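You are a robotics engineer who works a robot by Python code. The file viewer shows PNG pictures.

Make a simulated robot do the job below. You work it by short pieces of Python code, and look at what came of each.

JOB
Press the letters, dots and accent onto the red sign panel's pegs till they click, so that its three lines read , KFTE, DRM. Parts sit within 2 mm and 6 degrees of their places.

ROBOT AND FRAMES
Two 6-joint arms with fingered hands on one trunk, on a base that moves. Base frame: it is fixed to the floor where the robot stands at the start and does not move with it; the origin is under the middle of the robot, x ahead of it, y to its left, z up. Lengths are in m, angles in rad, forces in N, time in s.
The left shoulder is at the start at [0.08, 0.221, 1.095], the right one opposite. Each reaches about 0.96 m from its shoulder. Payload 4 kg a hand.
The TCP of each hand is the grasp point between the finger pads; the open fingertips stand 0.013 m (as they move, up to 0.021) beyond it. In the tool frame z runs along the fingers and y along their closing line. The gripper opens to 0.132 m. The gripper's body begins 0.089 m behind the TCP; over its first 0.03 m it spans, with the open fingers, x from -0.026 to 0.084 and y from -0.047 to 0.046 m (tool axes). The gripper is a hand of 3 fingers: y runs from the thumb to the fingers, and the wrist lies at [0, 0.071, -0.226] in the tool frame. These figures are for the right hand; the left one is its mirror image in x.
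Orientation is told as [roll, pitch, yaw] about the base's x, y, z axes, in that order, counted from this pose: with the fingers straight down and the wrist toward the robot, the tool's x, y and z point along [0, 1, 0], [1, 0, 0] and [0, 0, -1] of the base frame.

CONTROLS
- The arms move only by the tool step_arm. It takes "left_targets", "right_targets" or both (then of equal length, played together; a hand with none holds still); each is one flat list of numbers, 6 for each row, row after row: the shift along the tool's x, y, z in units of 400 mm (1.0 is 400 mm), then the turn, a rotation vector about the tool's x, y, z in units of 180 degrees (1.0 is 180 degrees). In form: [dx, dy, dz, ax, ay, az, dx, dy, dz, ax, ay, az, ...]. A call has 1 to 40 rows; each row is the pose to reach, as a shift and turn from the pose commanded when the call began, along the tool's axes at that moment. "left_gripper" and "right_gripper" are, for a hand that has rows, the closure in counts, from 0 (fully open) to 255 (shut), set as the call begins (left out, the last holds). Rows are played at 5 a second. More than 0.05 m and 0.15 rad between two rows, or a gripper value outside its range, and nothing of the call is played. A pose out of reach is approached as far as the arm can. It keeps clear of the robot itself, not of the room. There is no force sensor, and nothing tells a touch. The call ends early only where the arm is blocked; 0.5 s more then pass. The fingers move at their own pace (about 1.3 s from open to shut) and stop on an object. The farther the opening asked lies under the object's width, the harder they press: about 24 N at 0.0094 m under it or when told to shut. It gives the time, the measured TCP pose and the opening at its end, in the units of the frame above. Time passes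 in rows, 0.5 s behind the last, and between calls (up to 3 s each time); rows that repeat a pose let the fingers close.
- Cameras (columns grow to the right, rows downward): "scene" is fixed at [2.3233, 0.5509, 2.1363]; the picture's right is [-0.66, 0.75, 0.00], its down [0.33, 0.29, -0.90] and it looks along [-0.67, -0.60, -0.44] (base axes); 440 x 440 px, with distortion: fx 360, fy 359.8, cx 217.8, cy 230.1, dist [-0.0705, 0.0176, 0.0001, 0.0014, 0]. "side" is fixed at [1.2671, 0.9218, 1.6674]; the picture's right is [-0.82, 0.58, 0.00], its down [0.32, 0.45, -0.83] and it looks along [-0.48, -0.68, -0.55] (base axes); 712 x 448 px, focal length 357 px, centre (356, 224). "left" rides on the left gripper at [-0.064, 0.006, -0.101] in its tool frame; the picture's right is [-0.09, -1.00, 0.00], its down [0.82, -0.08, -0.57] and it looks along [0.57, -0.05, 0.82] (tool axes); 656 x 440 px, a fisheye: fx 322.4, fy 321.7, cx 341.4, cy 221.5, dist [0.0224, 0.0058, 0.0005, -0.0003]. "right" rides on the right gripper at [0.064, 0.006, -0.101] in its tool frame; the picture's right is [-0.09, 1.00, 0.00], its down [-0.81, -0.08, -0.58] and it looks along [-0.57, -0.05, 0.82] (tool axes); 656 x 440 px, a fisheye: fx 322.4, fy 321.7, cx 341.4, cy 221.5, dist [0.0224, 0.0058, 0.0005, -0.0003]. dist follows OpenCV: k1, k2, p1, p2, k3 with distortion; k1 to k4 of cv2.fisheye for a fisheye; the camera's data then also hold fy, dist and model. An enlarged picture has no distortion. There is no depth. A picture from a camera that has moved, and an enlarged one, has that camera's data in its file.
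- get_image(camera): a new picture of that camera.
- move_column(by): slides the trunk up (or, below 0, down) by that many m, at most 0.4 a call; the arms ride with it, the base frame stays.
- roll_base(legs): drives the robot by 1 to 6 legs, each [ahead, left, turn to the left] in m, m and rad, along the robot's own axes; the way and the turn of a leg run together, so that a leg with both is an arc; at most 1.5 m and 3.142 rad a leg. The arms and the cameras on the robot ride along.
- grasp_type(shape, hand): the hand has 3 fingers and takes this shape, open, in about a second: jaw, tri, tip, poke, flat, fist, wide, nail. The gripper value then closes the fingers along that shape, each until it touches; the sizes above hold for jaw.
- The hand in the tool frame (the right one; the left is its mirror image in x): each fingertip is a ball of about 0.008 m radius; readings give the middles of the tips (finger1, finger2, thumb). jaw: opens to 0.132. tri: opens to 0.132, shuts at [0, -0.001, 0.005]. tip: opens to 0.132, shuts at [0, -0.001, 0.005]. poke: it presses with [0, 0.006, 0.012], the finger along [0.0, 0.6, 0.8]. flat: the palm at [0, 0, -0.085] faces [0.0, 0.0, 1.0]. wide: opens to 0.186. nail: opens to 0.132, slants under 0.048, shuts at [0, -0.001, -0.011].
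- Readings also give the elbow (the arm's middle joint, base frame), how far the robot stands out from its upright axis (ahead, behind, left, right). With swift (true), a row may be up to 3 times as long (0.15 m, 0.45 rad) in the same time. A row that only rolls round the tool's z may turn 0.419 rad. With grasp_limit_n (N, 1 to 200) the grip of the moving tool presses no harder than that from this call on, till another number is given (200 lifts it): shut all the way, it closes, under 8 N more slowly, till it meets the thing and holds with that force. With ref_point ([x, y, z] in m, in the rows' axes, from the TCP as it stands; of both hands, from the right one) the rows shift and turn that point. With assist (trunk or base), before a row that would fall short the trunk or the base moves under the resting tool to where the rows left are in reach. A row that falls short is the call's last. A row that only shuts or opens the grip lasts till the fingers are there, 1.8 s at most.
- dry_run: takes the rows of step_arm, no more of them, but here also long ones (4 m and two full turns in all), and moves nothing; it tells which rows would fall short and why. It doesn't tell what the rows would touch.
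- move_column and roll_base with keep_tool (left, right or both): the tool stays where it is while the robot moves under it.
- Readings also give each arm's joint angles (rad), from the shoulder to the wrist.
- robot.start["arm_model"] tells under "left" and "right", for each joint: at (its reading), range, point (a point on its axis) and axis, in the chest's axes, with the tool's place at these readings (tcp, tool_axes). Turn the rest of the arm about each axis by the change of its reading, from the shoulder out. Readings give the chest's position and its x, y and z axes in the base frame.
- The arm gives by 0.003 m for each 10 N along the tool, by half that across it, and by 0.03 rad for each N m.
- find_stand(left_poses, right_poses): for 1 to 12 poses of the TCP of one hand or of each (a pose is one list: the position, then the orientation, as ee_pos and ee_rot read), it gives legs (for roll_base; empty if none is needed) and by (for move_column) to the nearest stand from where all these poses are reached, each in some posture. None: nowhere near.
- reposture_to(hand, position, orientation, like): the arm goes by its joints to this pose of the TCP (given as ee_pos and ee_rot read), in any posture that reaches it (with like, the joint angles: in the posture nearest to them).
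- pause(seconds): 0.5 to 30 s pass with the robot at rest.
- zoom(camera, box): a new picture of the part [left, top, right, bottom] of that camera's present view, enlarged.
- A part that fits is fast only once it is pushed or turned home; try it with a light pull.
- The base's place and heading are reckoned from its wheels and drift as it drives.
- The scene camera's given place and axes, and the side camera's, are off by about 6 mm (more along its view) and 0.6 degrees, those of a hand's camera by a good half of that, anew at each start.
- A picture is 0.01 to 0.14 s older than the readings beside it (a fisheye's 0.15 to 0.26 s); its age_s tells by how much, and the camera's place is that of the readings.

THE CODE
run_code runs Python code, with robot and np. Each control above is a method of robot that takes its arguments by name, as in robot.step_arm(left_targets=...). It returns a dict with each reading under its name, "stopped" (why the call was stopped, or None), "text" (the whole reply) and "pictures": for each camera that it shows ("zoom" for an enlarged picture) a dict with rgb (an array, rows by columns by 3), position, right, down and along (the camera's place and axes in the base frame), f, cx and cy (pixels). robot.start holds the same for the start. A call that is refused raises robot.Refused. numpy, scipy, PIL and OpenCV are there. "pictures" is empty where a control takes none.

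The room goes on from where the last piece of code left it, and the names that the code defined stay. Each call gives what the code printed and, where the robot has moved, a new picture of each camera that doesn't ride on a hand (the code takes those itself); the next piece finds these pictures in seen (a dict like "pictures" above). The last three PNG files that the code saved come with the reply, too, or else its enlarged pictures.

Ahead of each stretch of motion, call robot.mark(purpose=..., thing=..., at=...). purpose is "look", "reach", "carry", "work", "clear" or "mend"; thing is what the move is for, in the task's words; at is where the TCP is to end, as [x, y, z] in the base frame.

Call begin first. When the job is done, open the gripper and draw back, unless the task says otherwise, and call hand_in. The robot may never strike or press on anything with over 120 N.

Request:
begin()

```text
The code runs in /workdir/runs/start0.
clock: 0.0
left_ee_pos: [0.5316, 0.686, 0.7045]
left_ee_rot: [0.375, -0.341, -0.066]
left_gripper_width: 0.1322
left_shape: jaw
left_fingertips: [[-0.0122, 0.0741, 0.0047], [0.0127, 0.0735, 0.0044], [0.0001, -0.0751, 0.0043]]
left_joint angles: [0.716, 0.649, 0.0, 1.354, -0.531, -2.012, -0.82]
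left_elbow: [0.2726, 0.3879, 0.8226]
right_ee_pos: [0.23, -0.2482, 1.2202]
right_ee_rot: [0.001, 0.002, 0.0]
right_gripper_width: 0.1321
right_shape: jaw
right_fingertips: [[0.0119, 0.0744, 0.0051], [-0.0122, 0.074, 0.0046], [-0.0001, -0.0752, 0.004]]
right_joint angles: [0.134, 1.585, 0.0, 2.136, 0.089, 1.871, -0.077]
right_elbow: [0.4539, -0.276, 1.1387]
trunk travel left (down, up): [-0.348, 0.492]
robot x, y, heading: [-0.0019, 0.0005, 0.001]
stands out: [0.616, 0.29, 0.705, 0.326]
chest position: [0.0032, 0.0008, 1.095]
chest axes: [[1.0, 0.0, -0.0029], [0.0, 1.0, -0.0009], [0.0029, 0.0009, 1.0]]
at 0 s; pictures: scene, side
```

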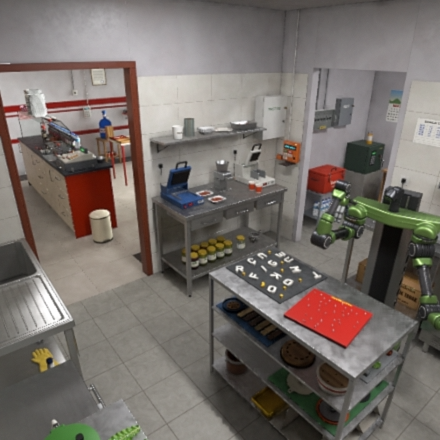

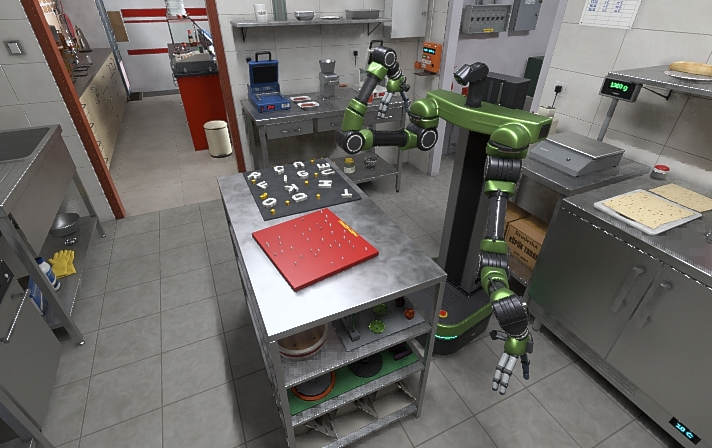

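```python
from PIL import Image
import cv2, json
print(robot.start.keys())
for k,v in robot.start.items():
    if k not in('pictures','text'): print(k,v)
for k,p in robot.start['pictures'].items():
    print(k,{a:b for a,b in p.items() if a!='rgb'})
def save(p,name):
    Image.fromarray(p['rgb']).save(name)
r=robot.zoom(camera='side',box=[235,145,375,225]); z1=r['pictures']['zoom']; save(z1,'z1.png')
print({a:b for a,b in z1.items() if a!='rgb'}, z1['rgb'].shape)
r=robot.zoom(camera='side',box=[245,195,385,295]); z2=r['pictures']['zoom']; save(z2,'z2.png')
r=robot.get_image(camera='right'); p=r['pictures']['right']; save(p,'r.png')
print({a:b for a,b in p.items() if a!='rgb'})
```

```text
dict_keys(['stopped', 'text', 'clock', 'left_ee_pos', 'left_ee_rot', 'left_gripper_width', 'left_shape', 'left_fingertips', 'left_joint angles', 'left_elbow', 'right_ee_pos', 'right_ee_rot', 'right_gripper_width', 'right_shape', 'right_fingertips', 'right_joint angles', 'right_elbow', 'trunk travel left (down, up)', 'robot x, y, heading', 'stands out', 'chest position', 'chest axes', 'pictures', 'arm_model'])
stopped None
clock 0.0
left_ee_pos [0.5316, 0.686, 0.7045]
left_ee_rot [0.375, -0.341, -0.066]
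left_gripper_width 0.1322
left_shape jaw
left_fingertips [[-0.0122, 0.0741, 0.0047], [0.0127, 0.0735, 0.0044], [0.0001, -0.0751, 0.0043]]
left_joint angles [0.716, 0.649, 0.0, 1.354, -0.531, -2.012, -0.82]
left_elbow [0.2726, 0.3879, 0.8226]
right_ee_pos [0.23, -0.2482, 1.2202]
right_ee_rot [0.001, 0.002, 0.0]
right_gripper_width 0.1321
right_shape jaw
right_fingertips [[0.0119, 0.0744, 0.0051], [-0.0122, 0.074, 0.0046], [-0.0001, -0.0752, 0.004]]
right_joint angles [0.134, 1.585, 0.0, 2.136, 0.089, 1.871, -0.077]
right_elbow [0.4539, -0.276, 1.1387]
trunk travel left (down, up) [-0.348, 0.492]
robot x, y, heading [-0.0019, 0.0005, 0.001]
stands out [0.616, 0.29, 0.705, 0.326]
chest position [0.0032, 0.0008, 1.095]
chest axes [[1.0, 0.0, -0.0029], [0.0, 1.0, -0.0009], [0.0029, 0.0009, 1.0]]
arm_model {'left': {'at': [0.71541, 0.64979, 0.0, 1.3535, -0.52971, -2.01236, -0.81961], 'range': [[-1.8675, 1.8675], [-1.15192, 2.16421], [0.0, 0.0], [0.03491, 2.56563], [-2.86234, 2.86234], [-2.00713, 2.00713], [-3.00197, 3.00197]], 'point': [[0.0766, 0.2198, 0.1042], [0.0769, 0.2198, 0.0006], [0.1285, 0.2646, -0.0888], [0.2717, 0.3887, -0.2743], [0.3587, 0.4643, -0.2626], [0.5178, 0.6027, -0.1645], [0.4938, 0.6241, -0.2267]], 'axis': [[-0.0029, -0.0009, 1.0], [0.6559, -0.7549, 0.0012], [0.0, 0.0, 0.0], [0.6559, -0.7549, 0.0012], [-0.6841, -0.5951, -0.4218], [0.7272, -0.512, -0.4572], [0.3431, -0.3057, 0.8882]], 'slides': [False, False, False, False, False, False, False], 'tcp': [0.5281, 0.6852, -0.3858], 'tool_axes': [[-0.0618, 0.9362, 0.3461], [0.9385, -0.0635, 0.3393], [0.3396, 0.3458, -0.8747]]}, 'right': {'at': [0.13404, 1.58441, 0.0, 2.13558, 0.08988, 1.87012, -0.07662], 'range': [[-1.8675, 1.8675], [-1.15192, 2.16421], [0.0, 0.0], [0.03491, 2.56563], [-2.86234, 2.86234], [-2.00713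, 2.00713], [-3.00197, 3.00197]], 'point': [[0.0766, -0.2219, 0.1038], [0.0769, -0.2218, 0.0002], [0.1883, -0.2369, 0.002], [0.4478, -0.2719, 0.0442], [0.4197, -0.2683, 0.1565], [0.2931, -0.2514, 0.3509], [0.2484, -0.2514, 0.2971]], 'axis': [[0.0029, 0.0009, -1.0], [-0.1337, -0.991, -0.0013], [0.0, 0.0, 0.0], [-0.1337, -0.991, -0.0013], [-0.5442, 0.0724, 0.8358], [-0.0589, -0.9971, 0.048], [-0.6391, 0.0008, -0.7691]], 'slides': [False, False, False, False, False, False, False], 'tcp': [0.2235, -0.2512, 0.125], 'tool_axes': [[0.0001, 1.0, 0.0009], [1.0, -0.0001, 0.0048], [0.0048, 0.0009, -1.0]]}}
scene {'position': array([2.3233, 0.5509, 2.1363]), 'right': array([-0.6637,  0.748 ,  0.    ]), 'down': array([ 0.3299,  0.2927, -0.8975]), 'along': array([-0.6713, -0.5957, -0.4411]), 'f': 360.0, 'cx': 217.8, 'cy': 230.1, 'fy': 359.8, 'dist': array([-0.0705,  0.0176,  0.0001,  0.0014,  0.    ]), 'model': 'radial', 'age_s': 0.081}
right {'position': array([ 0.2376, -0.1854,  1.3203]), 'right': array([ 9.957e-01, -9.300e-02,  2.000e-04]), 'down': array([-0.076 , -0.8131,  0.5771]), 'along': array([-0.0534, -0.5745, -0.8167]), 'f': 322.4, 'cx': 341.4, 'cy': 221.5, 'fy': 321.7, 'dist': array([ 0.0224,  0.0058,  0.0005, -0.0003]), 'model': 'fisheye', 'age_s': 0.199}
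left {'position': array([0.5082, 0.5909, 0.7739]), 'right': array([-0.931 , -0.0238, -0.3643]), 'down': array([-0.3122,  0.5693,  0.7606]), 'along': array([ 0.1892,  0.8218, -0.5374]), 'f': 322.4, 'cx': 341.4, 'cy': 221.5, 'fy': 321.7, 'dist': array([ 0.0224,  0.0058,  0.0005, -0.0003]), 'model': 'fisheye', 'age_s': 0.223}
side {'position': array([1.2671, 0.9218, 1.6674]), 'right': array([-0.8159,  0.5781,  0.    ]), 'down': array([ 0.3184,  0.4493, -0.8347]), 'along': array([-0.4826, -0.6811, -0.5507]), 'f': 356.9, 'cx': 356.0, 'cy': 224.0, 'age_s': 0.091}
{'position': array([1.2671, 0.9218, 1.6674]), 'right': array([-0.8159,  0.5781,  0.    ]), 'down': array([ 0.3184,  0.4493, -0.8347]), 'along': array([-0.4826, -0.6811, -0.5507]), 'f': 1815.0, 'cx': 615.4, 'cy': 422.3, 'age_s': 0.091} (448, 712, 3)
{'position': array([ 0.2376, -0.1854,  1.3203]), 'right': array([ 9.957e-01, -9.300e-02,  2.000e-04]), 'down': array([-0.076 , -0.8131,  0.5771]), 'along': array([-0.0534, -0.5745, -0.8167]), 'f': 322.4, 'cx': 341.4, 'cy': 221.5, 'fy': 321.7, 'dist': array([ 0.0224,  0.0058,  0.0005, -0.0003]), 'model': 'fisheye', 'age_s': 0.199}
at 0 s; pictures: z1.png, z2.png, r.png
```

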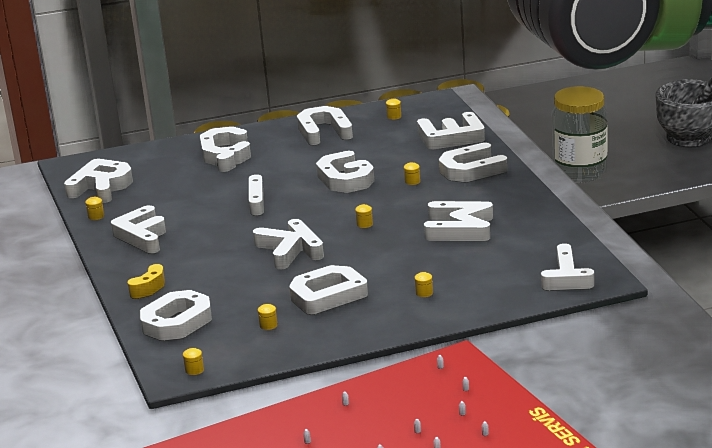

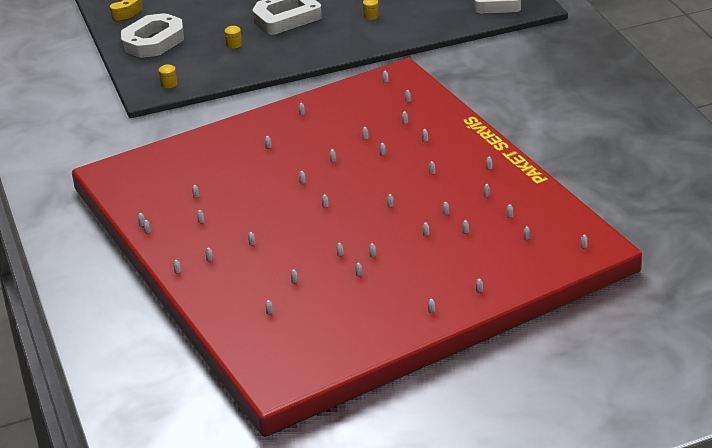

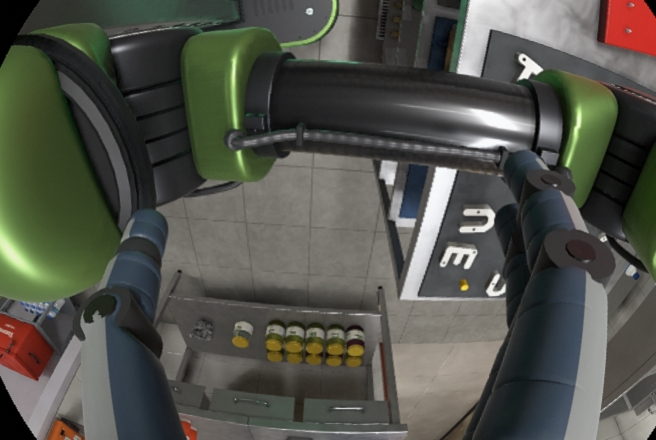

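```python
import pickle, os
def zoom(cam,box):
    return robot.zoom(camera=cam,box=[float(b) for b in box])['pictures']['zoom']
def meta(p): return {a:b for a,b in p.items() if a!='rgb'}
zs=zoom('scene',[225,245,325,345]); print(meta(zs),zs['rgb'].shape)
zA=zoom('scene',[225,235,300,310]); print(meta(zA),zA['rgb'].shape)
zB=zoom('scene',[283,275,373,365]); print(meta(zB),zB['rgb'].shape)
zC=zoom('side',[257,205,377,281]); print(meta(zC),zC['rgb'].shape)
Image.fromarray(zs['rgb']).resize((880,880),Image.LANCZOS).save('a.png')
Image.fromarray(zB['rgb']).resize((880,880),Image.LANCZOS).save('b.png')
Image.fromarray(zC['rgb']).resize((1424,896),Image.LANCZOS).save('c.png')
```

```text
{'position': array([2.3233, 0.5509, 2.1363]), 'right': array([-0.6637,  0.748 ,  0.    ]), 'down': array([ 0.3299,  0.2927, -0.8975]), 'along': array([-0.6713, -0.5957, -0.4411]), 'f': 1560.6, 'cx': -30.7, 'cy': -64.7, 'age_s': 0.081} (440, 440, 3)
{'position': array([2.3233, 0.5509, 2.1363]), 'right': array([-0.6637,  0.748 ,  0.    ]), 'down': array([ 0.3299,  0.2927, -0.8975]), 'along': array([-0.6713, -0.5957, -0.4411]), 'f': 2098.4, 'cx': -42.0, 'cy': -28.9, 'age_s': 0.081} (440, 440, 3)
{'position': array([2.3233, 0.5509, 2.1363]), 'right': array([-0.6637,  0.748 ,  0.    ]), 'down': array([ 0.3299,  0.2927, -0.8975]), 'along': array([-0.6713, -0.5957, -0.4411]), 'f': 1704.3, 'cx': -309.5, 'cy': -213.0, 'age_s': 0.081} (440, 440, 3)
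{'position': array([1.2671, 0.9218, 1.6674]), 'right': array([-0.8159,  0.5781,  0.    ]), 'down': array([ 0.3184,  0.4493, -0.8347]), 'along': array([-0.4826, -0.6811, -0.5507]), 'f': 2103.7, 'cx': 585.9, 'cy': 112.0, 'age_s': 0.091} (448, 712, 3)
at 0 s; pictures: a.png, b.png, c.png
```

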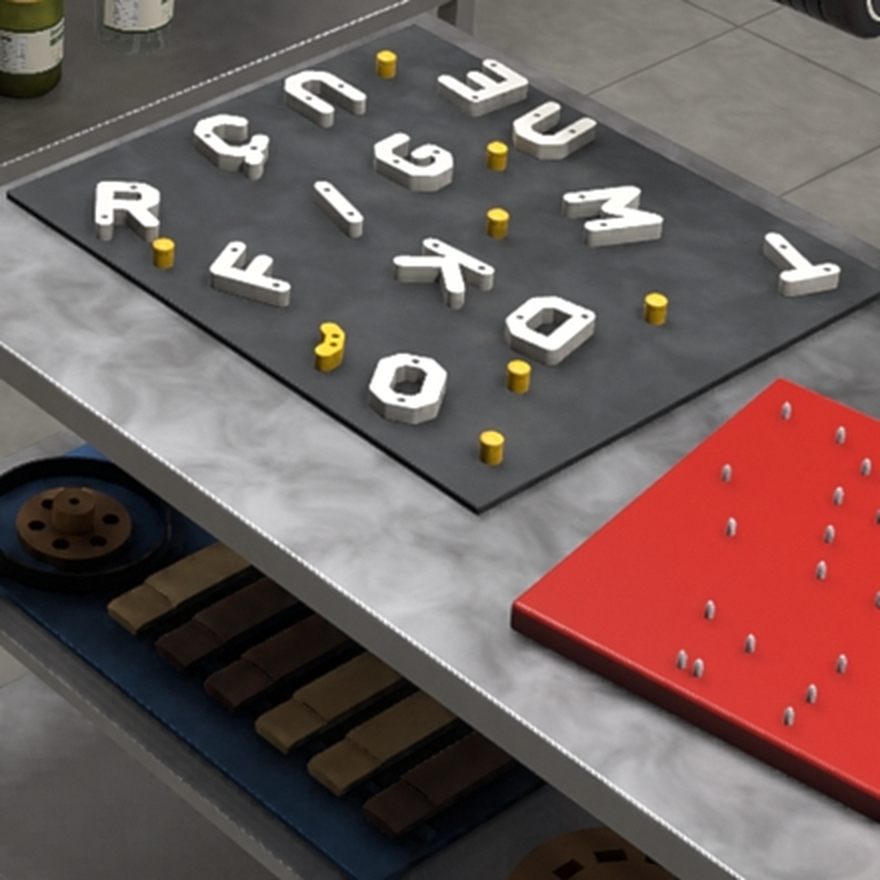

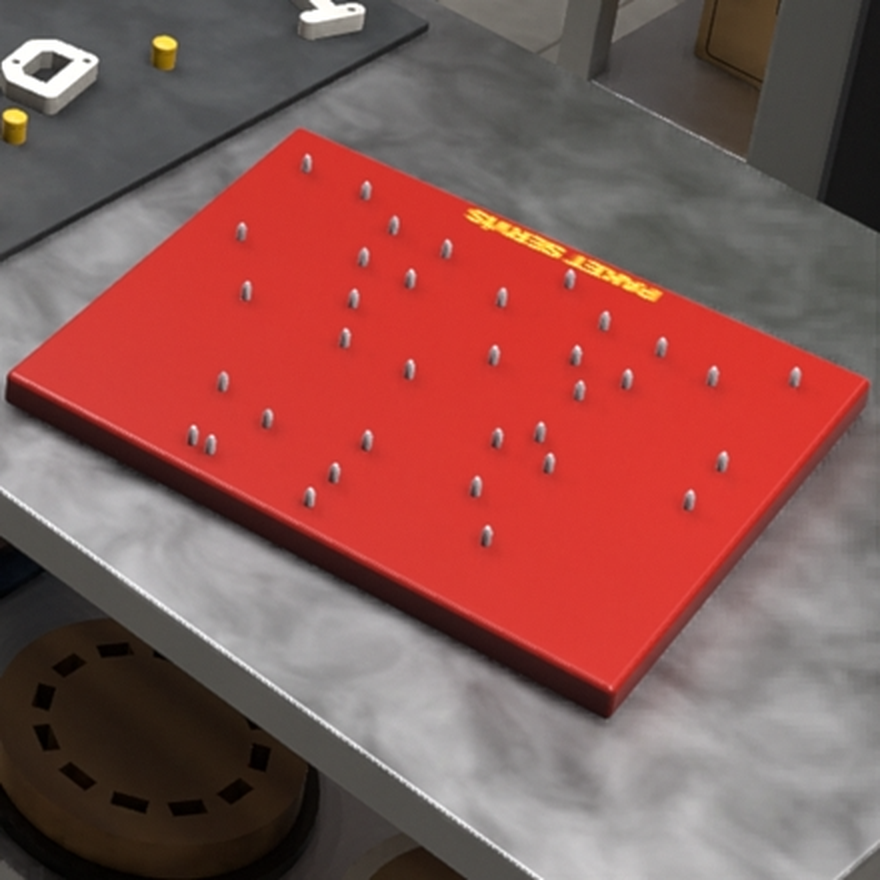

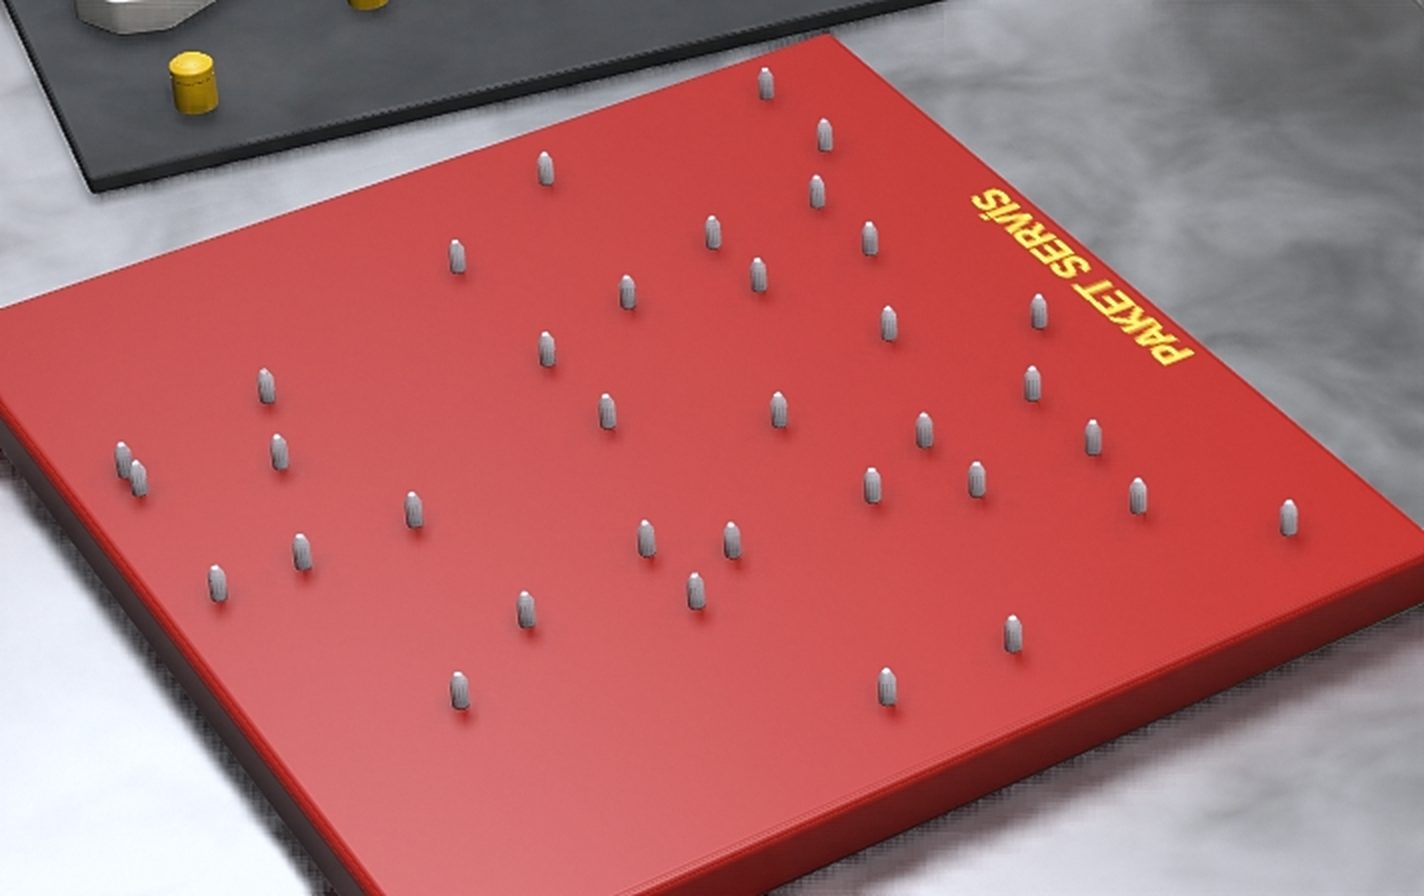

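```python
from scipy.spatial.transform import Rotation as Rot
from scipy.optimize import least_squares
np.set_printoptions(precision=4,suppress=True,linewidth=160)
def camR(p): return np.array([p['right'],p['down'],p['along']]).T
def ray(p,uv):
    uv=np.atleast_2d(np.array(uv,float))
    d=np.c_[(uv[:,0]-p['cx'])/p['f'],(uv[:,1]-p['cy'])/p.get('fy',p['f']),np.ones(len(uv))]
    d=d@camR(p).T
    return d/np.linalg.norm(d,axis=1)[:,None]
def proj(p,X):
    X=np.atleast_2d(X); c=(X-p['position'])@camR(p)
    return np.c_[c[:,0]/c[:,2]*p['f']+p['cx'],c[:,1]/c[:,2]*p.get('fy',p['f'])+p['cy']]
def tri(os_,ds):
    A=np.zeros((3,3));b=np.zeros(3)
    for o,d in zip(os_,ds):
        M=np.eye(3)-np.outer(d,d);A+=M;b+=M@o
    x=np.linalg.solve(A,b)
    return x,[np.linalg.norm((np.eye(3)-np.outer(d,d))@(x-o)) for o,d in zip(os_,ds)]
S=np.array([(766,83),(825,134),(817,191),(870,238),(713,231),(759,274),(546,168),(457,256),(628,291),(547,349),(607,411),(889,323),(1039,311),(1032,383),(779,409),(924,429),(1093,437),(977,479),(872,485),(1138,495),(1289,517),(1013,633),(887,686),(732,539),(646,537),(696,590),(527,609),(459,690),(414,509),(302,551),(218,583),(279,451),(266,385),(122,459),(138,478)])/2
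C=np.array([(307,163),(366,190),(394,225),(447,248),(364,257),(411,279),(242,231),(247,290),(354,298),(345,338),(410,369),(502,297),(570,279),(605,321),(494,355),(576,355),(662,347),(627,379),(580,390),(713,376),(795,377),(723,461),(689,499),(540,432),(498,437),(549,463),(476,486),(487,535),(367,439),(335,472),(310,496),(267,418),(223,381),(193,435),(211,444)])/2
pg0=[]
for i,(s,c) in enumerate(zip(S,C)):
    x,e=tri([zC['position'],zB['position']],[ray(zC,s)[0],ray(zB,c)[0]]);pg0.append(x);print(i,x,np.round(e[0],4))
pg0=np.array(pg0)
def ortho(p,z,x0,x1,y0,y1,res):
    # top view as the robot sees it: up = +x, left = +y
    xs=np.arange(x1,x0,-res);ys=np.arange(y1,y0,-res)
    X,Y=np.meshgrid(xs,ys,indexing='ij')
    uv=proj(p,np.c_[X.ravel(),Y.ravel(),np.full(X.size,z)]).reshape(X.shape+(2,)).astype(np.float32)
    return cv2.remap(p['rgb'],uv[...,0],uv[...,1],cv2.INTER_CUBIC)
zp=pg0[:,2].mean()
im=ortho(z2,zp,0.35,0.9,-0.2,0.4,0.0006).copy()
for i,x in enumerate(pg0):
    d=ray(zC,S[i])[0]; x=zC['position']+d*(zp-zC['position'][2])/d[2]
    cv2.putText(im,str(i),(int((0.4-x[1])/0.0006)+6,int((0.9-x[0])/0.0006)),0,0.5,(255,255,255),1)
Image.fromarray(im).save('a.png')
Image.fromarray(ortho(z1,zp-0.008,0.3,0.9,-0.65,0.0,0.0006)).save('b.png')
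```

```text
0 [ 0.6732 -0.1599  0.9074] 0.0078
1 [ 0.6735 -0.1207  0.9068] 0.0079
2 [ 0.6938 -0.0924  0.9066] 0.0079
3 [ 0.6941 -0.0587  0.9067] 0.0076
4 [ 0.7338 -0.0914  0.9066] 0.0079
5 [ 0.7341 -0.0617  0.9063] 0.0079
6 [ 0.7599 -0.1564  0.907 ] 0.0075
7 [ 0.8079 -0.1269  0.9069] 0.0073
8 [ 0.7727 -0.0779  0.9063] 0.0075
9 [ 0.8086 -0.065   0.9059] 0.0074
10 [ 0.8093 -0.0251  0.9059] 0.0074
11 [ 0.7142 -0.0151  0.9057] 0.0078
12 [0.6723 0.007  0.9058] 0.008
13 [0.6957 0.0382 0.9058] 0.0079
14 [0.7659 0.0042 0.9055] 0.0076
15 [0.7353 0.0386 0.9055] 0.0077
16 [0.6958 0.0716 0.9053] 0.0079
17 [0.7355 0.0683 0.9049] 0.0077
18 [0.7628 0.0531 0.9055] 0.0074
19 [0.701 0.103 0.905] 0.0079
20 [0.6705 0.1372 0.9044] 0.008
21 [0.7666 0.1351 0.9047] 0.0075
22 [0.8078 0.1335 0.9042] 0.0072
23 [0.81   0.0514 0.905 ] 0.0075
24 [0.8304 0.0366 0.9058] 0.0073
25 [0.8304 0.0658 0.9047] 0.0074
26 [0.8739 0.0447 0.9046] 0.0071
27 [0.9066 0.0662 0.9052] 0.0068
28 [ 0.8793 -0.0156  0.9056] 0.0069
29 [ 0.9153 -0.016   0.9058] 0.0069
30 [ 0.9413 -0.017   0.9056] 0.0067
31 [ 0.8997 -0.0646  0.9059] 0.0072
32 [ 0.8884 -0.0977  0.9063] 0.0072
33 [ 0.9402 -0.0873  0.9067] 0.007
34 [ 0.9398 -0.0765  0.9062] 0.0068
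at 0 s; pictures: a.png, b.png
```

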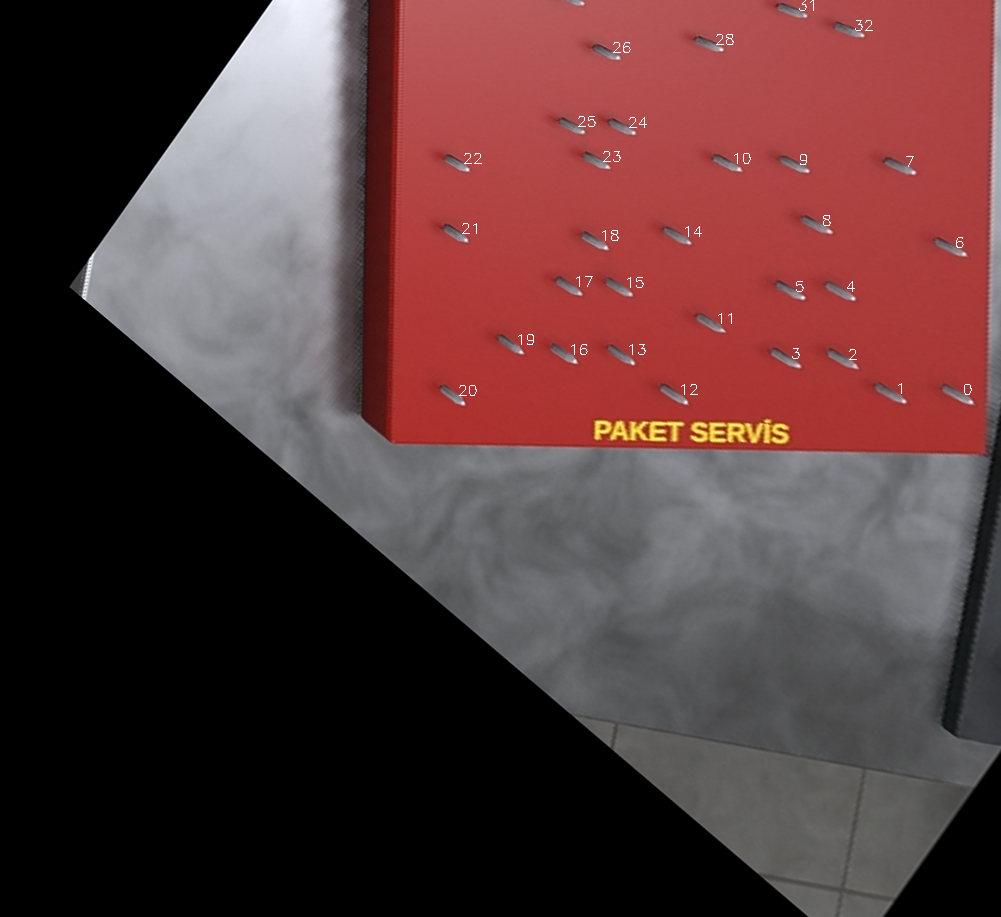

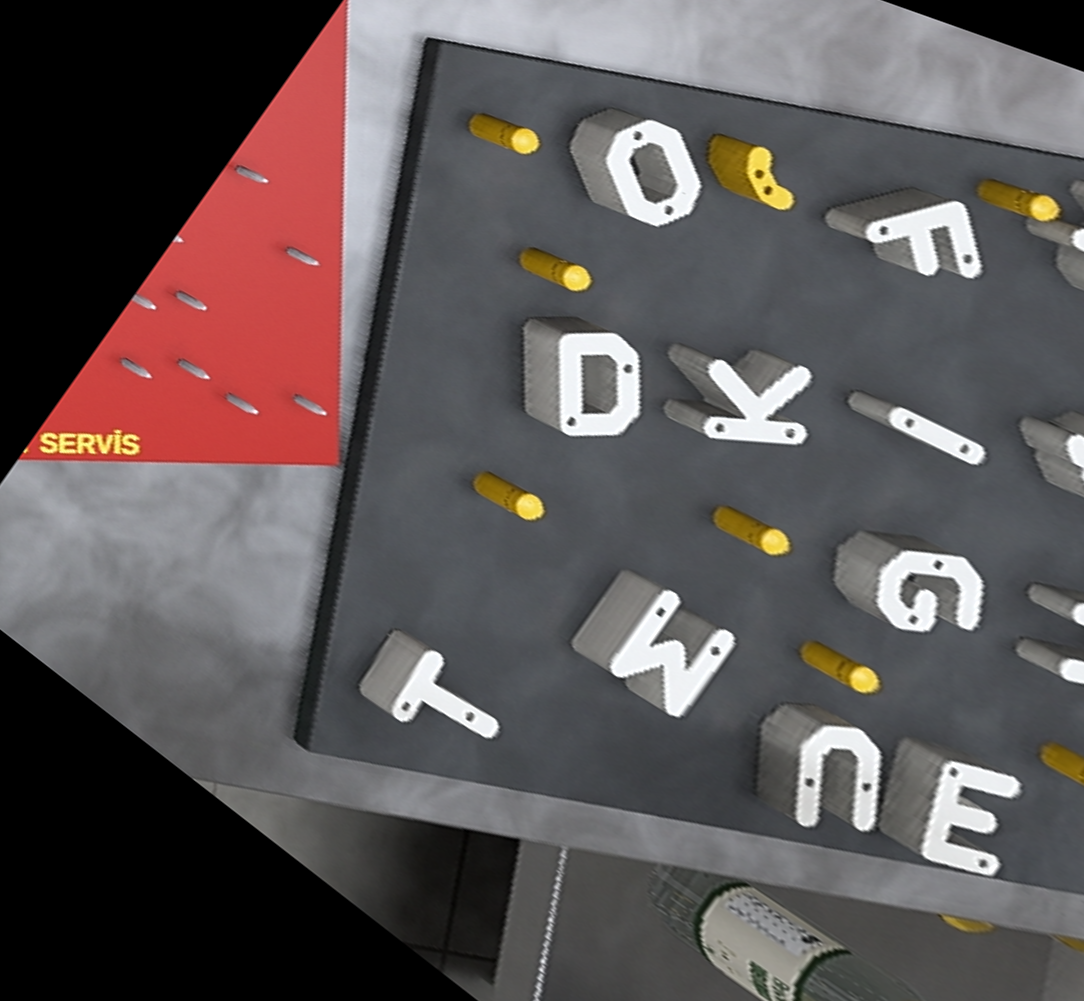

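```python
import time
print(os.cpu_count())
t0=time.time()
side_t=[zoom('side',[x,y,x+118,y+74]) for (x,y) in [(240,152),(262,170),(245,205),(270,222)]]
scene_t=[zoom('scene',[x,y,x+73,y+73]) for (x,y) in [(225,238),(262,245),(283,280),(303,283)]]
print(time.time()-t0)
for p in side_t+scene_t: print(p['f'],p['cx'],p['cy'])
Image.fromarray(side_t[0]['rgb']).resize((1424,896),Image.LANCZOS).save('a.png')
Image.fromarray(ortho(side_t[0],0.900,0.42,0.90,-0.80,-0.2,0.0005)).save('b.png')
Image.fromarray(ortho(scene_t[0],0.900,0.42,0.90,-0.80,-0.2,0.0005)).save('c.png')
```

```text
2
4.692508935928345
2153.4 699.9 435.2
2153.4 567.2 326.6
2153.4 669.8 115.4
2153.4 518.9 12.8
2153.8 -43.1 -47.6
2135.9 -262.2 -88.0
2110.8 -383.2 -293.5
2093.6 -497.6 -308.3
at 0 s; pictures: a.png, b.png, c.png
```

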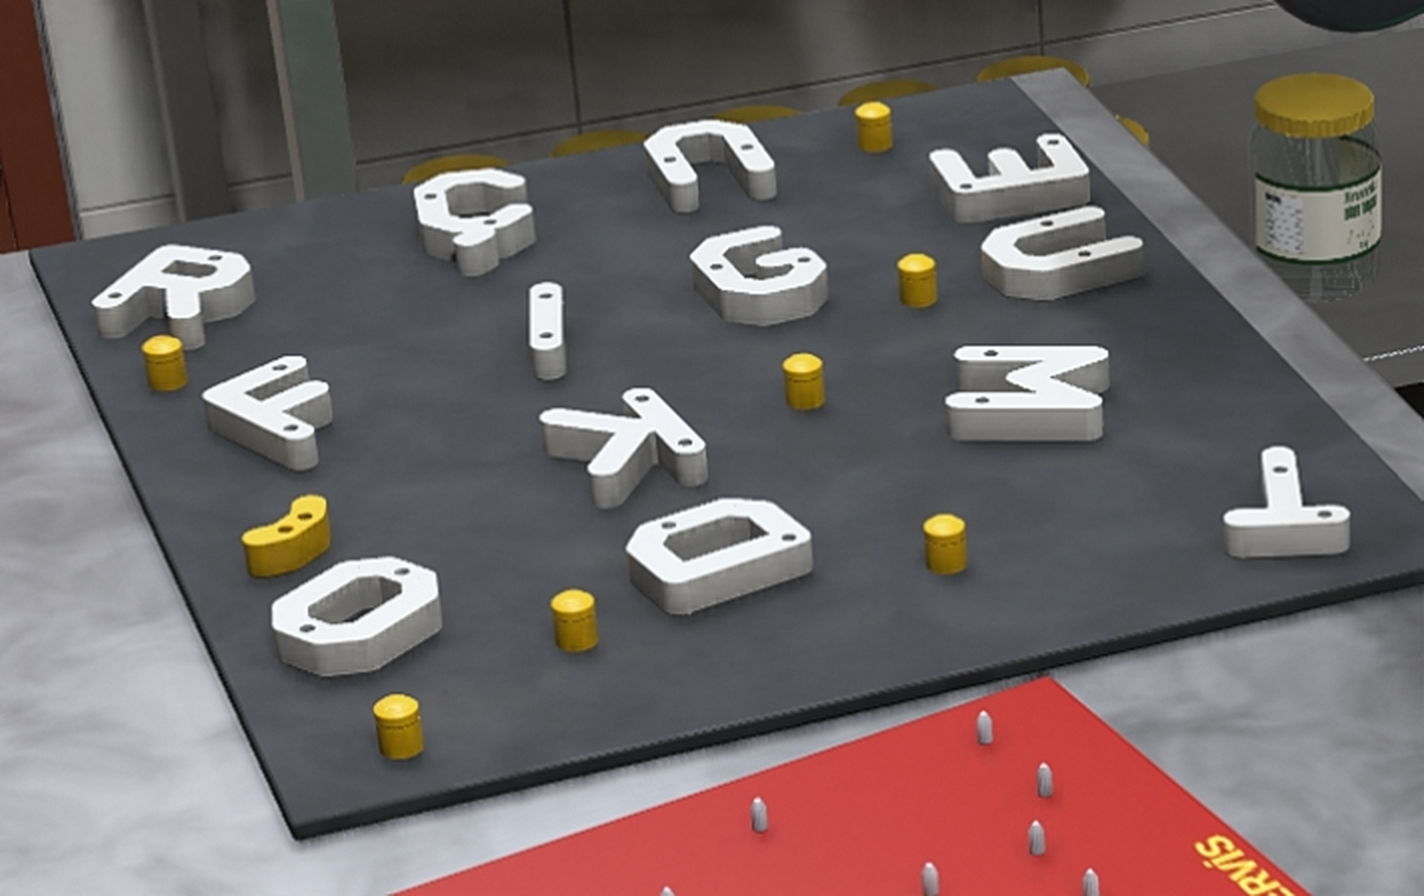

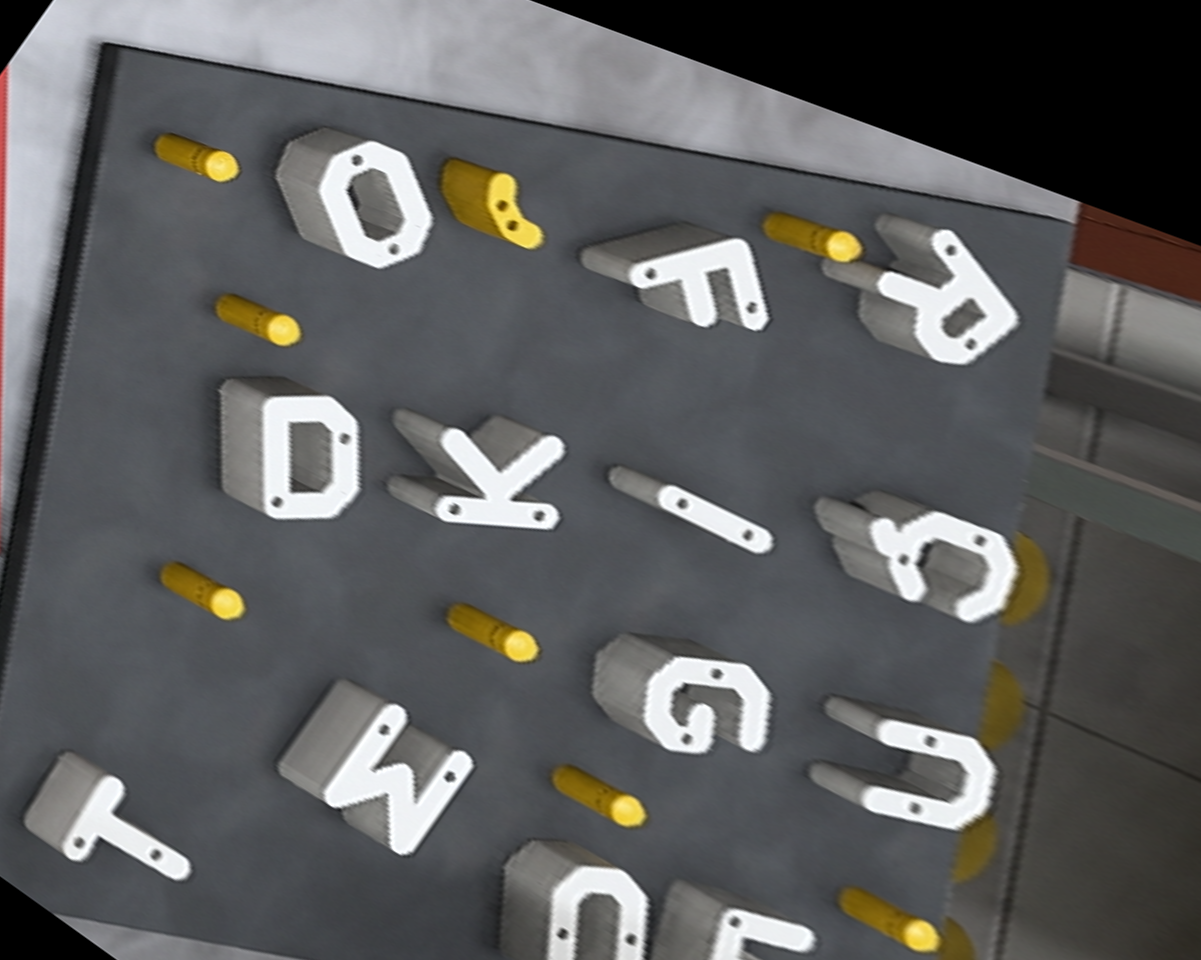

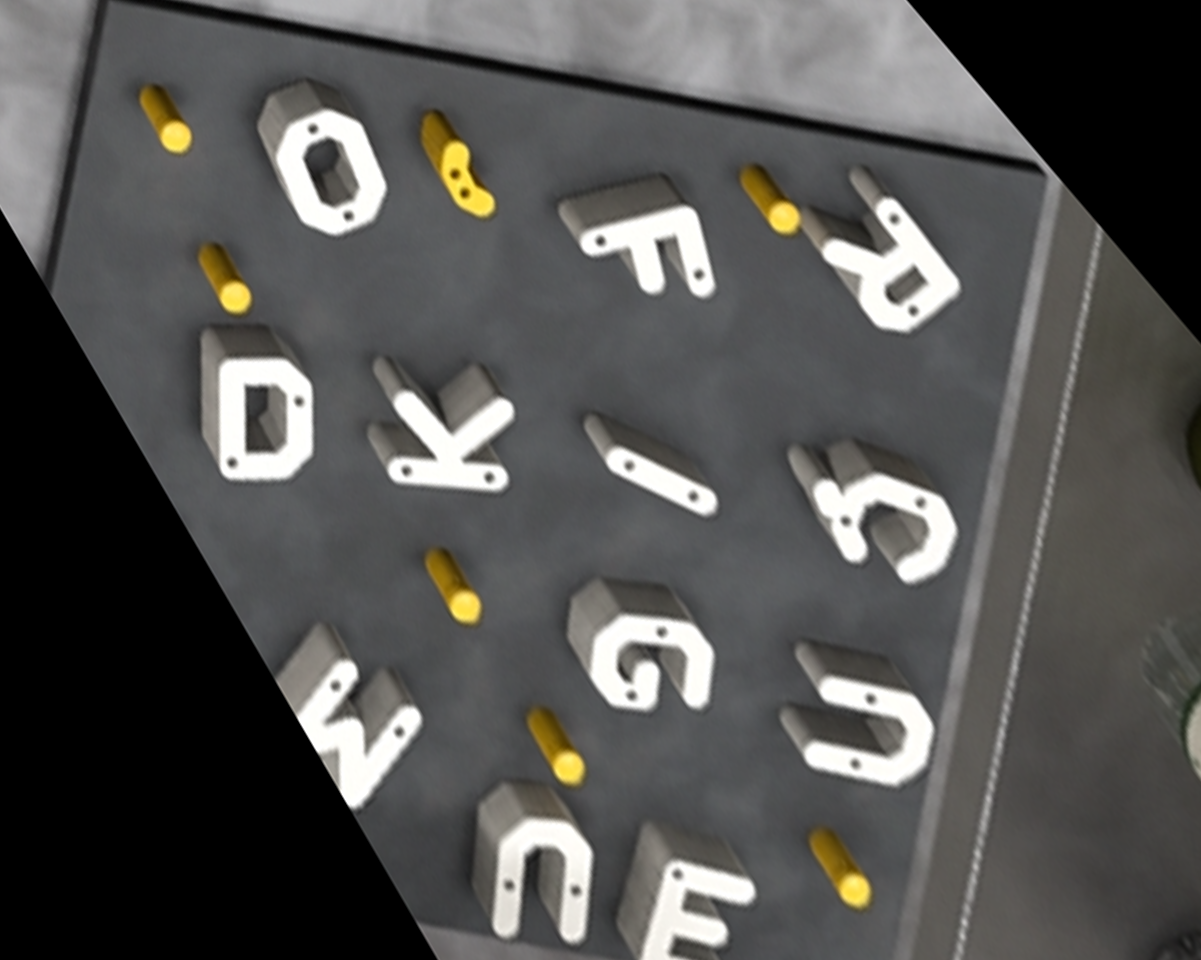

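```python
def o2w(c,r,x1=0.90,y1=-0.2,res=0.0005,z=0.9): return np.array([x1-r*res,y1-c*res,z])
Hs={'O':[(357,160),(394,249)],'br':[(502,205),(512,225)],'F':[(650,273),(752,307)],'R':[(951,249),(971,343)],'D':[(277,501),(345,438)],'K':[(455,509),(539,516)],'I':[(682,503),(748,535)],'C':[(980,540),(903,559)],'G':[(716,673),(687,738)],'U1':[(930,741),(915,807)],'M':[(384,729),(450,776)],'T':[(79,842),(155,854)],'U2':[(563,933),(631,939)],'E':[(735,921),(773,1030)]}
def gray(p): return cv2.cvtColor(p['rgb'],cv2.COLOR_RGB2GRAY).astype(float)
def onplane(p,uv,z):
    d=ray(p,uv); return p['position']+d*((z-p['position'][2])/d[:,2])[:,None]
def patch(p,X,half,res,z=None):
    z=X[2] if z is None else z
    n=int(round(half/res)); a=np.arange(-n,n+1)*res
    XX,YY=np.meshgrid(X[0]-a,X[1]-a,indexing='ij')
    uv=proj(p,np.c_[XX.ravel(),YY.ravel(),np.full(XX.size,z)]).reshape(XX.shape+(2,)).astype(np.float32)
    return cv2.remap(p['rgb'],uv[...,0],uv[...,1],cv2.INTER_CUBIC),XX,YY
def refine_hole(p,X,r=0.0042):
    X=np.array(X,float)
    for it in range(6):
        im,XX,YY=patch(p,X,0.006,0.0002)
        g=im[...,:2].mean(2); m=np.hypot(XX-X[0],YY-X[1])<r
        hi=np.percentile(g[m],85); lo=g[m].min()
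        w=np.clip((hi-g)/(hi-lo)-0.25,0,0.5)*m
        X=np.array([(w*XX).sum()/w.sum(),(w*YY).sum()/w.sum(),X[2]])
    return X
def inside(p,X,m=8):
    u=proj(p,X)[0];h,w=p['rgb'].shape[:2];return m<u[0]<w-m and m<u[1]<h-m
# rough affine side->scene
Hc={'O':[(313,128),(348,215)],'F':[(600,240),(699,274)],'R':[(894,218),(913,310)],'D':[(232,462),(299,401)],'C':[(920,502),(846,520)],'U1':[(870,698),(855,763)],'M':[(335,685),(399,731)],'U2':[(509,885),(575,890)]}
A=np.array([h for k in Hc for h in Hs[k]],np.float32);B=np.array([h for k in Hc for h in Hc[k]],np.float32)
Hm,_=cv2.findHomography(A,B)
obs=[]
for k in Hs:
    for j,h in enumerate(Hs[k]):
        X=refine_hole(side_t[0],o2w(*h))
        hh=np.array([[[(-0.2-X[1])/0.0005,(0.9-X[0])/0.0005]]],np.float32)
        c=cv2.perspectiveTransform(hh,Hm)[0,0]; Y=o2w(*c)
        pc=[p for p in scene_t if inside(p,Y)][0]
        Y2=refine_hole(pc,Y)
        obs.append((k,j,ray(side_t[0],proj(side_t[0],X))[0],ray(pc,proj(pc,Y2))[0]))
        print(k,j,X,(Y2-Y)*1000)
# peg tips
def pegblob(p,X):
    u=proj(p,X)[0]
    return u
AM=robot.start['arm_model']
def fk(hand,q):
    m=AM[hand];R=np.eye(3);t=np.zeros(3);pts=[]
    for i in range(7):
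        pts.append(R@np.array(m['point'][i])+t)
        if i==2: continue
        a=np.array(m['axis'][i]);a=a/np.linalg.norm(a);p=np.array(m['point'][i])
        Ri=Rot.from_rotvec(a*(q[i]-m['at'][i])).as_matrix()
        t=R@(p-Ri@p)+t;R=R@Ri
    return R@np.array(m['tcp'])+t,R@np.array(m['tool_axes']).T,np.array(pts)
R0=np.array([[0,1,0],[1,0,0],[0,0,-1.]]).T
def rpy2R(r): return Rot.from_euler('xyz',r).as_matrix()@R0
def R2rpy(R): return Rot.from_matrix(R@R0.T).as_euler('xyz')
for h in('left','right'):
    p,R,pts=fk(h,AM[h]['at']);print(R2rpy(R),robot.start[h+'_ee_rot']); print((pts-p)@R); print(np.array(AM[h]['axis'])@R)
```

```text
O 0 [ 0.8201 -0.3783  0.9   ] [-0.2211 -0.0868  0.    ]
O 1 [ 0.7754 -0.3967  0.9   ] [ 0.0774 -0.0604  0.    ]
br 0 [ 0.7974 -0.4509  0.9   ] [-0.2637  0.0208  0.    ]
br 1 [ 0.7874 -0.456   0.9   ] [-0.0244  0.0691  0.    ]
F 0 [ 0.7632 -0.5252  0.9   ] [ 0.0586 -0.1816  0.    ]
F 1 [ 0.7463 -0.5756  0.9   ] [ 0.0047 -0.0336  0.    ]
R 0 [ 0.775  -0.6752  0.9   ] [ 0.1194 -0.0406  0.    ]
R 1 [ 0.7281 -0.6852  0.9   ] [ 0.1426 -0.0941  0.    ]
D 0 [ 0.6491 -0.3383  0.9   ] [ 0.0526 -0.2217  0.    ]
D 1 [ 0.6809 -0.3722  0.9   ] [-0.2787 -0.1389  0.    ]
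K 0 [ 0.6454 -0.4271  0.9   ] [-0.0963 -0.1206  0.    ]
K 1 [ 0.6422 -0.4694  0.9   ] [-0.1641 -0.1223  0.    ]
I 0 [ 0.6483 -0.5409  0.9   ] [0.0192 0.0136 0.    ]
I 1 [ 0.6326 -0.5737  0.9   ] [ 0.1566 -0.0387  0.    ]
C 0 [ 0.6299 -0.6898  0.9   ] [-0.0179 -0.0652  0.    ]
C 1 [ 0.6203 -0.6516  0.9   ] [ 0.0005 -0.0862  0.    ]
G 0 [ 0.5632 -0.5582  0.9   ] [0.0202 0.1225 0.    ]
G 1 [ 0.5307 -0.5432  0.9   ] [-0.0407  0.0816  0.    ]
U1 0 [ 0.5296 -0.665   0.9   ] [-0.2849 -0.2473  0.    ]
U1 1 [ 0.496  -0.6575  0.9   ] [-0.1086 -0.162   0.    ]
M 0 [ 0.5352 -0.3919  0.9   ] [ 0.0128 -0.2251  0.    ]
M 1 [ 0.5117 -0.4247  0.9   ] [ 0.0381 -0.037   0.    ]
T 0 [ 0.4788 -0.2395  0.9   ] [ 0.1381 -1.5321  0.    ]
T 1 [ 0.4728 -0.2778  0.9   ] [ 0.316 -1.407  0.   ]
U2 0 [ 0.4333 -0.4811  0.9   ] [ 0.1391 -0.2579  0.    ]
U2 1 [ 0.4304 -0.5153  0.9   ] [ 0.275  -0.0917  0.    ]
E 0 [ 0.4392 -0.5672  0.9   ] [ 0.0225 -0.0082  0.    ]
E 1 [ 0.3848 -0.5849  0.9   ] [ 0.1156 -0.048   0.    ]
[ 0.3768 -0.3462 -0.0675] [0.375, -0.341, -0.066]
[[-0.2382 -0.2279 -0.7429]
 [-0.2741 -0.2628 -0.6521]
 [-0.2663 -0.2475 -0.5409]
 [-0.2231 -0.184  -0.2871]
 [-0.1537 -0.1032 -0.2417]
 [-0.      0.0707 -0.2256]
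 [-0.      0.0257 -0.1719]]
[[ 0.3454  0.3366 -0.876 ]
 [-0.7469  0.6639 -0.0394]
 [ 0.      0.      0.    ]
 [-0.7469  0.6639 -0.0394]
 [-0.6608 -0.7474 -0.0692]
 [-0.6825  0.5599  0.4698]
 [ 0.      0.6428 -0.7661]]
[ 0.0009 -0.0048 -0.0001] [0.001, 0.002, 0.0]
[[ 0.0293 -0.147   0.0205]
 [ 0.0293 -0.1472  0.1241]
 [ 0.0142 -0.0358  0.1228]
 [-0.0208  0.2239  0.0819]
 [-0.0171  0.1964 -0.0306]
 [ 0.      0.0707 -0.2256]
 [-0.      0.0257 -0.172 ]]
[[ 0.     -0.0019  1.    ]
 [-0.991  -0.1336 -0.0002]
 [ 0.      0.      0.    ]
 [-0.991  -0.1336 -0.0002]
 [ 0.0731 -0.5402 -0.8383]
 [-0.9971 -0.0586 -0.0492]
 [ 0.     -0.6428  0.766 ]]
at 0 s; pictures: none, as the robot has not moved
```

```python
# accurate peg tips: look at them enlarged
def crop(p,u,h,s):
    M=np.array([[s,0,(h-u[0])*s],[0,s,(h-u[1])*s]],float)
    return cv2.warpAffine(p['rgb'],M,(int(2*h*s),int(2*h*s)),flags=cv2.INTER_CUBIC)
Sd=ray(zC,S);Cd=ray(zB,C)
def pegcent(tiles,d):
    best=None
    for p in tiles:
        u=proj(p,p['position']+d)[0];h,w=p['rgb'].shape[:2];m=min(u[0],u[1],w-u[0],h-u[1])
        if best is None or m>best[0]:best=(m,p,u)
    _,p,u=best
    im=crop(p,u,14,4).astype(float)
    s=(im[...,0]-im[...,1])/(im[...,0]+im[...,1]+1)
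    bg=np.median(s); m=(s<bg*0.55).astype(np.uint8)
    n,lab=cv2.connectedComponents(m); l=lab[56,56]
    ys,xs=np.nonzero(lab==l)
    return ray(p,[u[0]-14+xs.mean()/4,u[1]-14+ys.mean()/4])[0]
pobs=[]
for i in range(35):
    if i in(33,34): pobs.append((Sd[i],Cd[i]))
    else: pobs.append((pegcent(side_t,Sd[i]),pegcent(scene_t,Cd[i])))
oS=zC['position'];oC=zB['position']
D1=np.array([o[2] for o in obs]+[o[0] for o in pobs]);D2=np.array([o[3] for o in obs]+[o[1] for o in pobs])
nH=len(obs);W=np.ones(len(D1));W[20:22]=0.1;W[-2:]=0.3
def hit(o,d,z): return o+d*((z-o[2])/d[:,2])[:,None]
def pts(x):
    z=np.r_[np.full(nH,x[12]),np.full(35,x[13])]
    return hit(oS+x[:3],Rot.from_rotvec(x[3:6]).apply(D1),z),hit(oC+x[6:9],Rot.from_rotvec(x[9:12]).apply(D2),z)
def res(x):
    a,b=pts(x)
    return np.r_[((a-b)[:,:2]*W[:,None]).ravel()/0.0002,x[:3]/0.005,x[3:6]/0.006,x[6:9]/0.005,x[9:12]/0.006]
s=least_squares(res,np.r_[np.zeros(12),0.9,0.9],loss='soft_l1');print(s.x)
a,b=pts(s.x);print(np.abs(a-b).mean(0)*1000)
xfix=s.x.copy()
def fixcam(p,which):
    q=dict(p);x=xfix[:6] if which=='side' else xfix[6:12]
    q['position']=p['position']+x[:3]
    for k in('right','down','along'):q[k]=Rot.from_rotvec(x[3:6]).apply(p[k])
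    return q
P=(a*0.7+b*0.3);P[20:22]=a[20:22]
holes={k:P[2*i:2*i+2] for i,k in enumerate(Hs)};pegs=P[nH:]
for k,h in holes.items():print(k,h.ravel(),np.linalg.norm(h[0]-h[1]))
assign={'D':(20,19),'U2':(16,13),'R':(12,11),'U1':(3,2),'M':(1,0),'K':(21,22),'O':(18,23),'F':(14,10),'T':(9,8),'E':(7,6),'C':(27,26),'I':(28,29),'G':(31,32),'br':(33,34)}
for k,(i,j) in assign.items():print(k,round(np.linalg.norm(pegs[i]-pegs[j])*1000,2),round(np.linalg.norm(holes[k][0]-holes[k][1])*1000,2))
sp=fixcam(robot.start['pictures']['side'],'side')
print(onplane(sp,[(217,177),(266,337),(446,274)],0.875))
zb=zoom('side',[400,240,560,400]);save(zb,'a.png')
zb2=zoom('scene',[340,160,440,360]);save(zb2,'b.png')
```

```text
[ 0.0015 -0.0017 -0.0015  0.0016  0.0012 -0.0037 -0.0015  0.0017  0.0015 -0.0011  0.0059  0.0014  0.9055  0.9104]
[0.1396 0.1562 0.    ]
O [ 0.821  -0.3624  0.9055  0.7768 -0.3805  0.9055] 0.04773979814508257
br [ 0.7983 -0.434   0.9055  0.7885 -0.439   0.9055] 0.010987577713638489
F [ 0.7643 -0.5072  0.9055  0.7474 -0.5568  0.9055] 0.05241550249397753
R [ 0.7755 -0.655   0.9055  0.7291 -0.6648  0.9055] 0.04748674484669236
D [ 0.6519 -0.3228  0.9055  0.6832 -0.3562  0.9055] 0.04577891236104779
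K [ 0.648  -0.4104  0.9055  0.6447 -0.452   0.9055] 0.04179390179887018
I [ 0.6506 -0.5225  0.9055  0.6349 -0.5548  0.9055] 0.035895732017289766
C [ 0.6319 -0.6692  0.9055  0.6226 -0.6316  0.9055] 0.03876107415199378
G [ 0.5663 -0.5394  0.9055  0.5341 -0.5246  0.9055] 0.035465126551038666
U1 [ 0.5326 -0.6447  0.9055  0.4995 -0.6372  0.9055] 0.03394380328300164
M [ 0.5389 -0.3755  0.9055  0.5156 -0.4078  0.9055] 0.03985218723368268
T [ 0.4834 -0.2252  0.9055  0.4774 -0.263   0.9055] 0.03828817576054616
U2 [ 0.4378 -0.4633  0.9055  0.4349 -0.497   0.9055] 0.033768857742447325
E [ 0.4434 -0.5482  0.9055  0.3896 -0.5656  0.9055] 0.056585685889301275
D 45.79 45.78
U2 33.77 33.77
R 47.52 47.49
U1 33.65 33.94
M 39.79 39.85
K 41.73 41.79
O 47.56 47.74
F 52.38 52.42
T 38.37 38.29
E 56.51 56.59
C 38.56 38.76
I 35.74 35.9
G 35.54 35.47
br 11.42 10.99
[[ 0.8915 -0.8042  0.875 ]
 [ 1.0946  0.2584  0.875 ]
 [ 0.5031  0.3647  0.875 ]]
at 0 s; pictures: a.png, b.png
```

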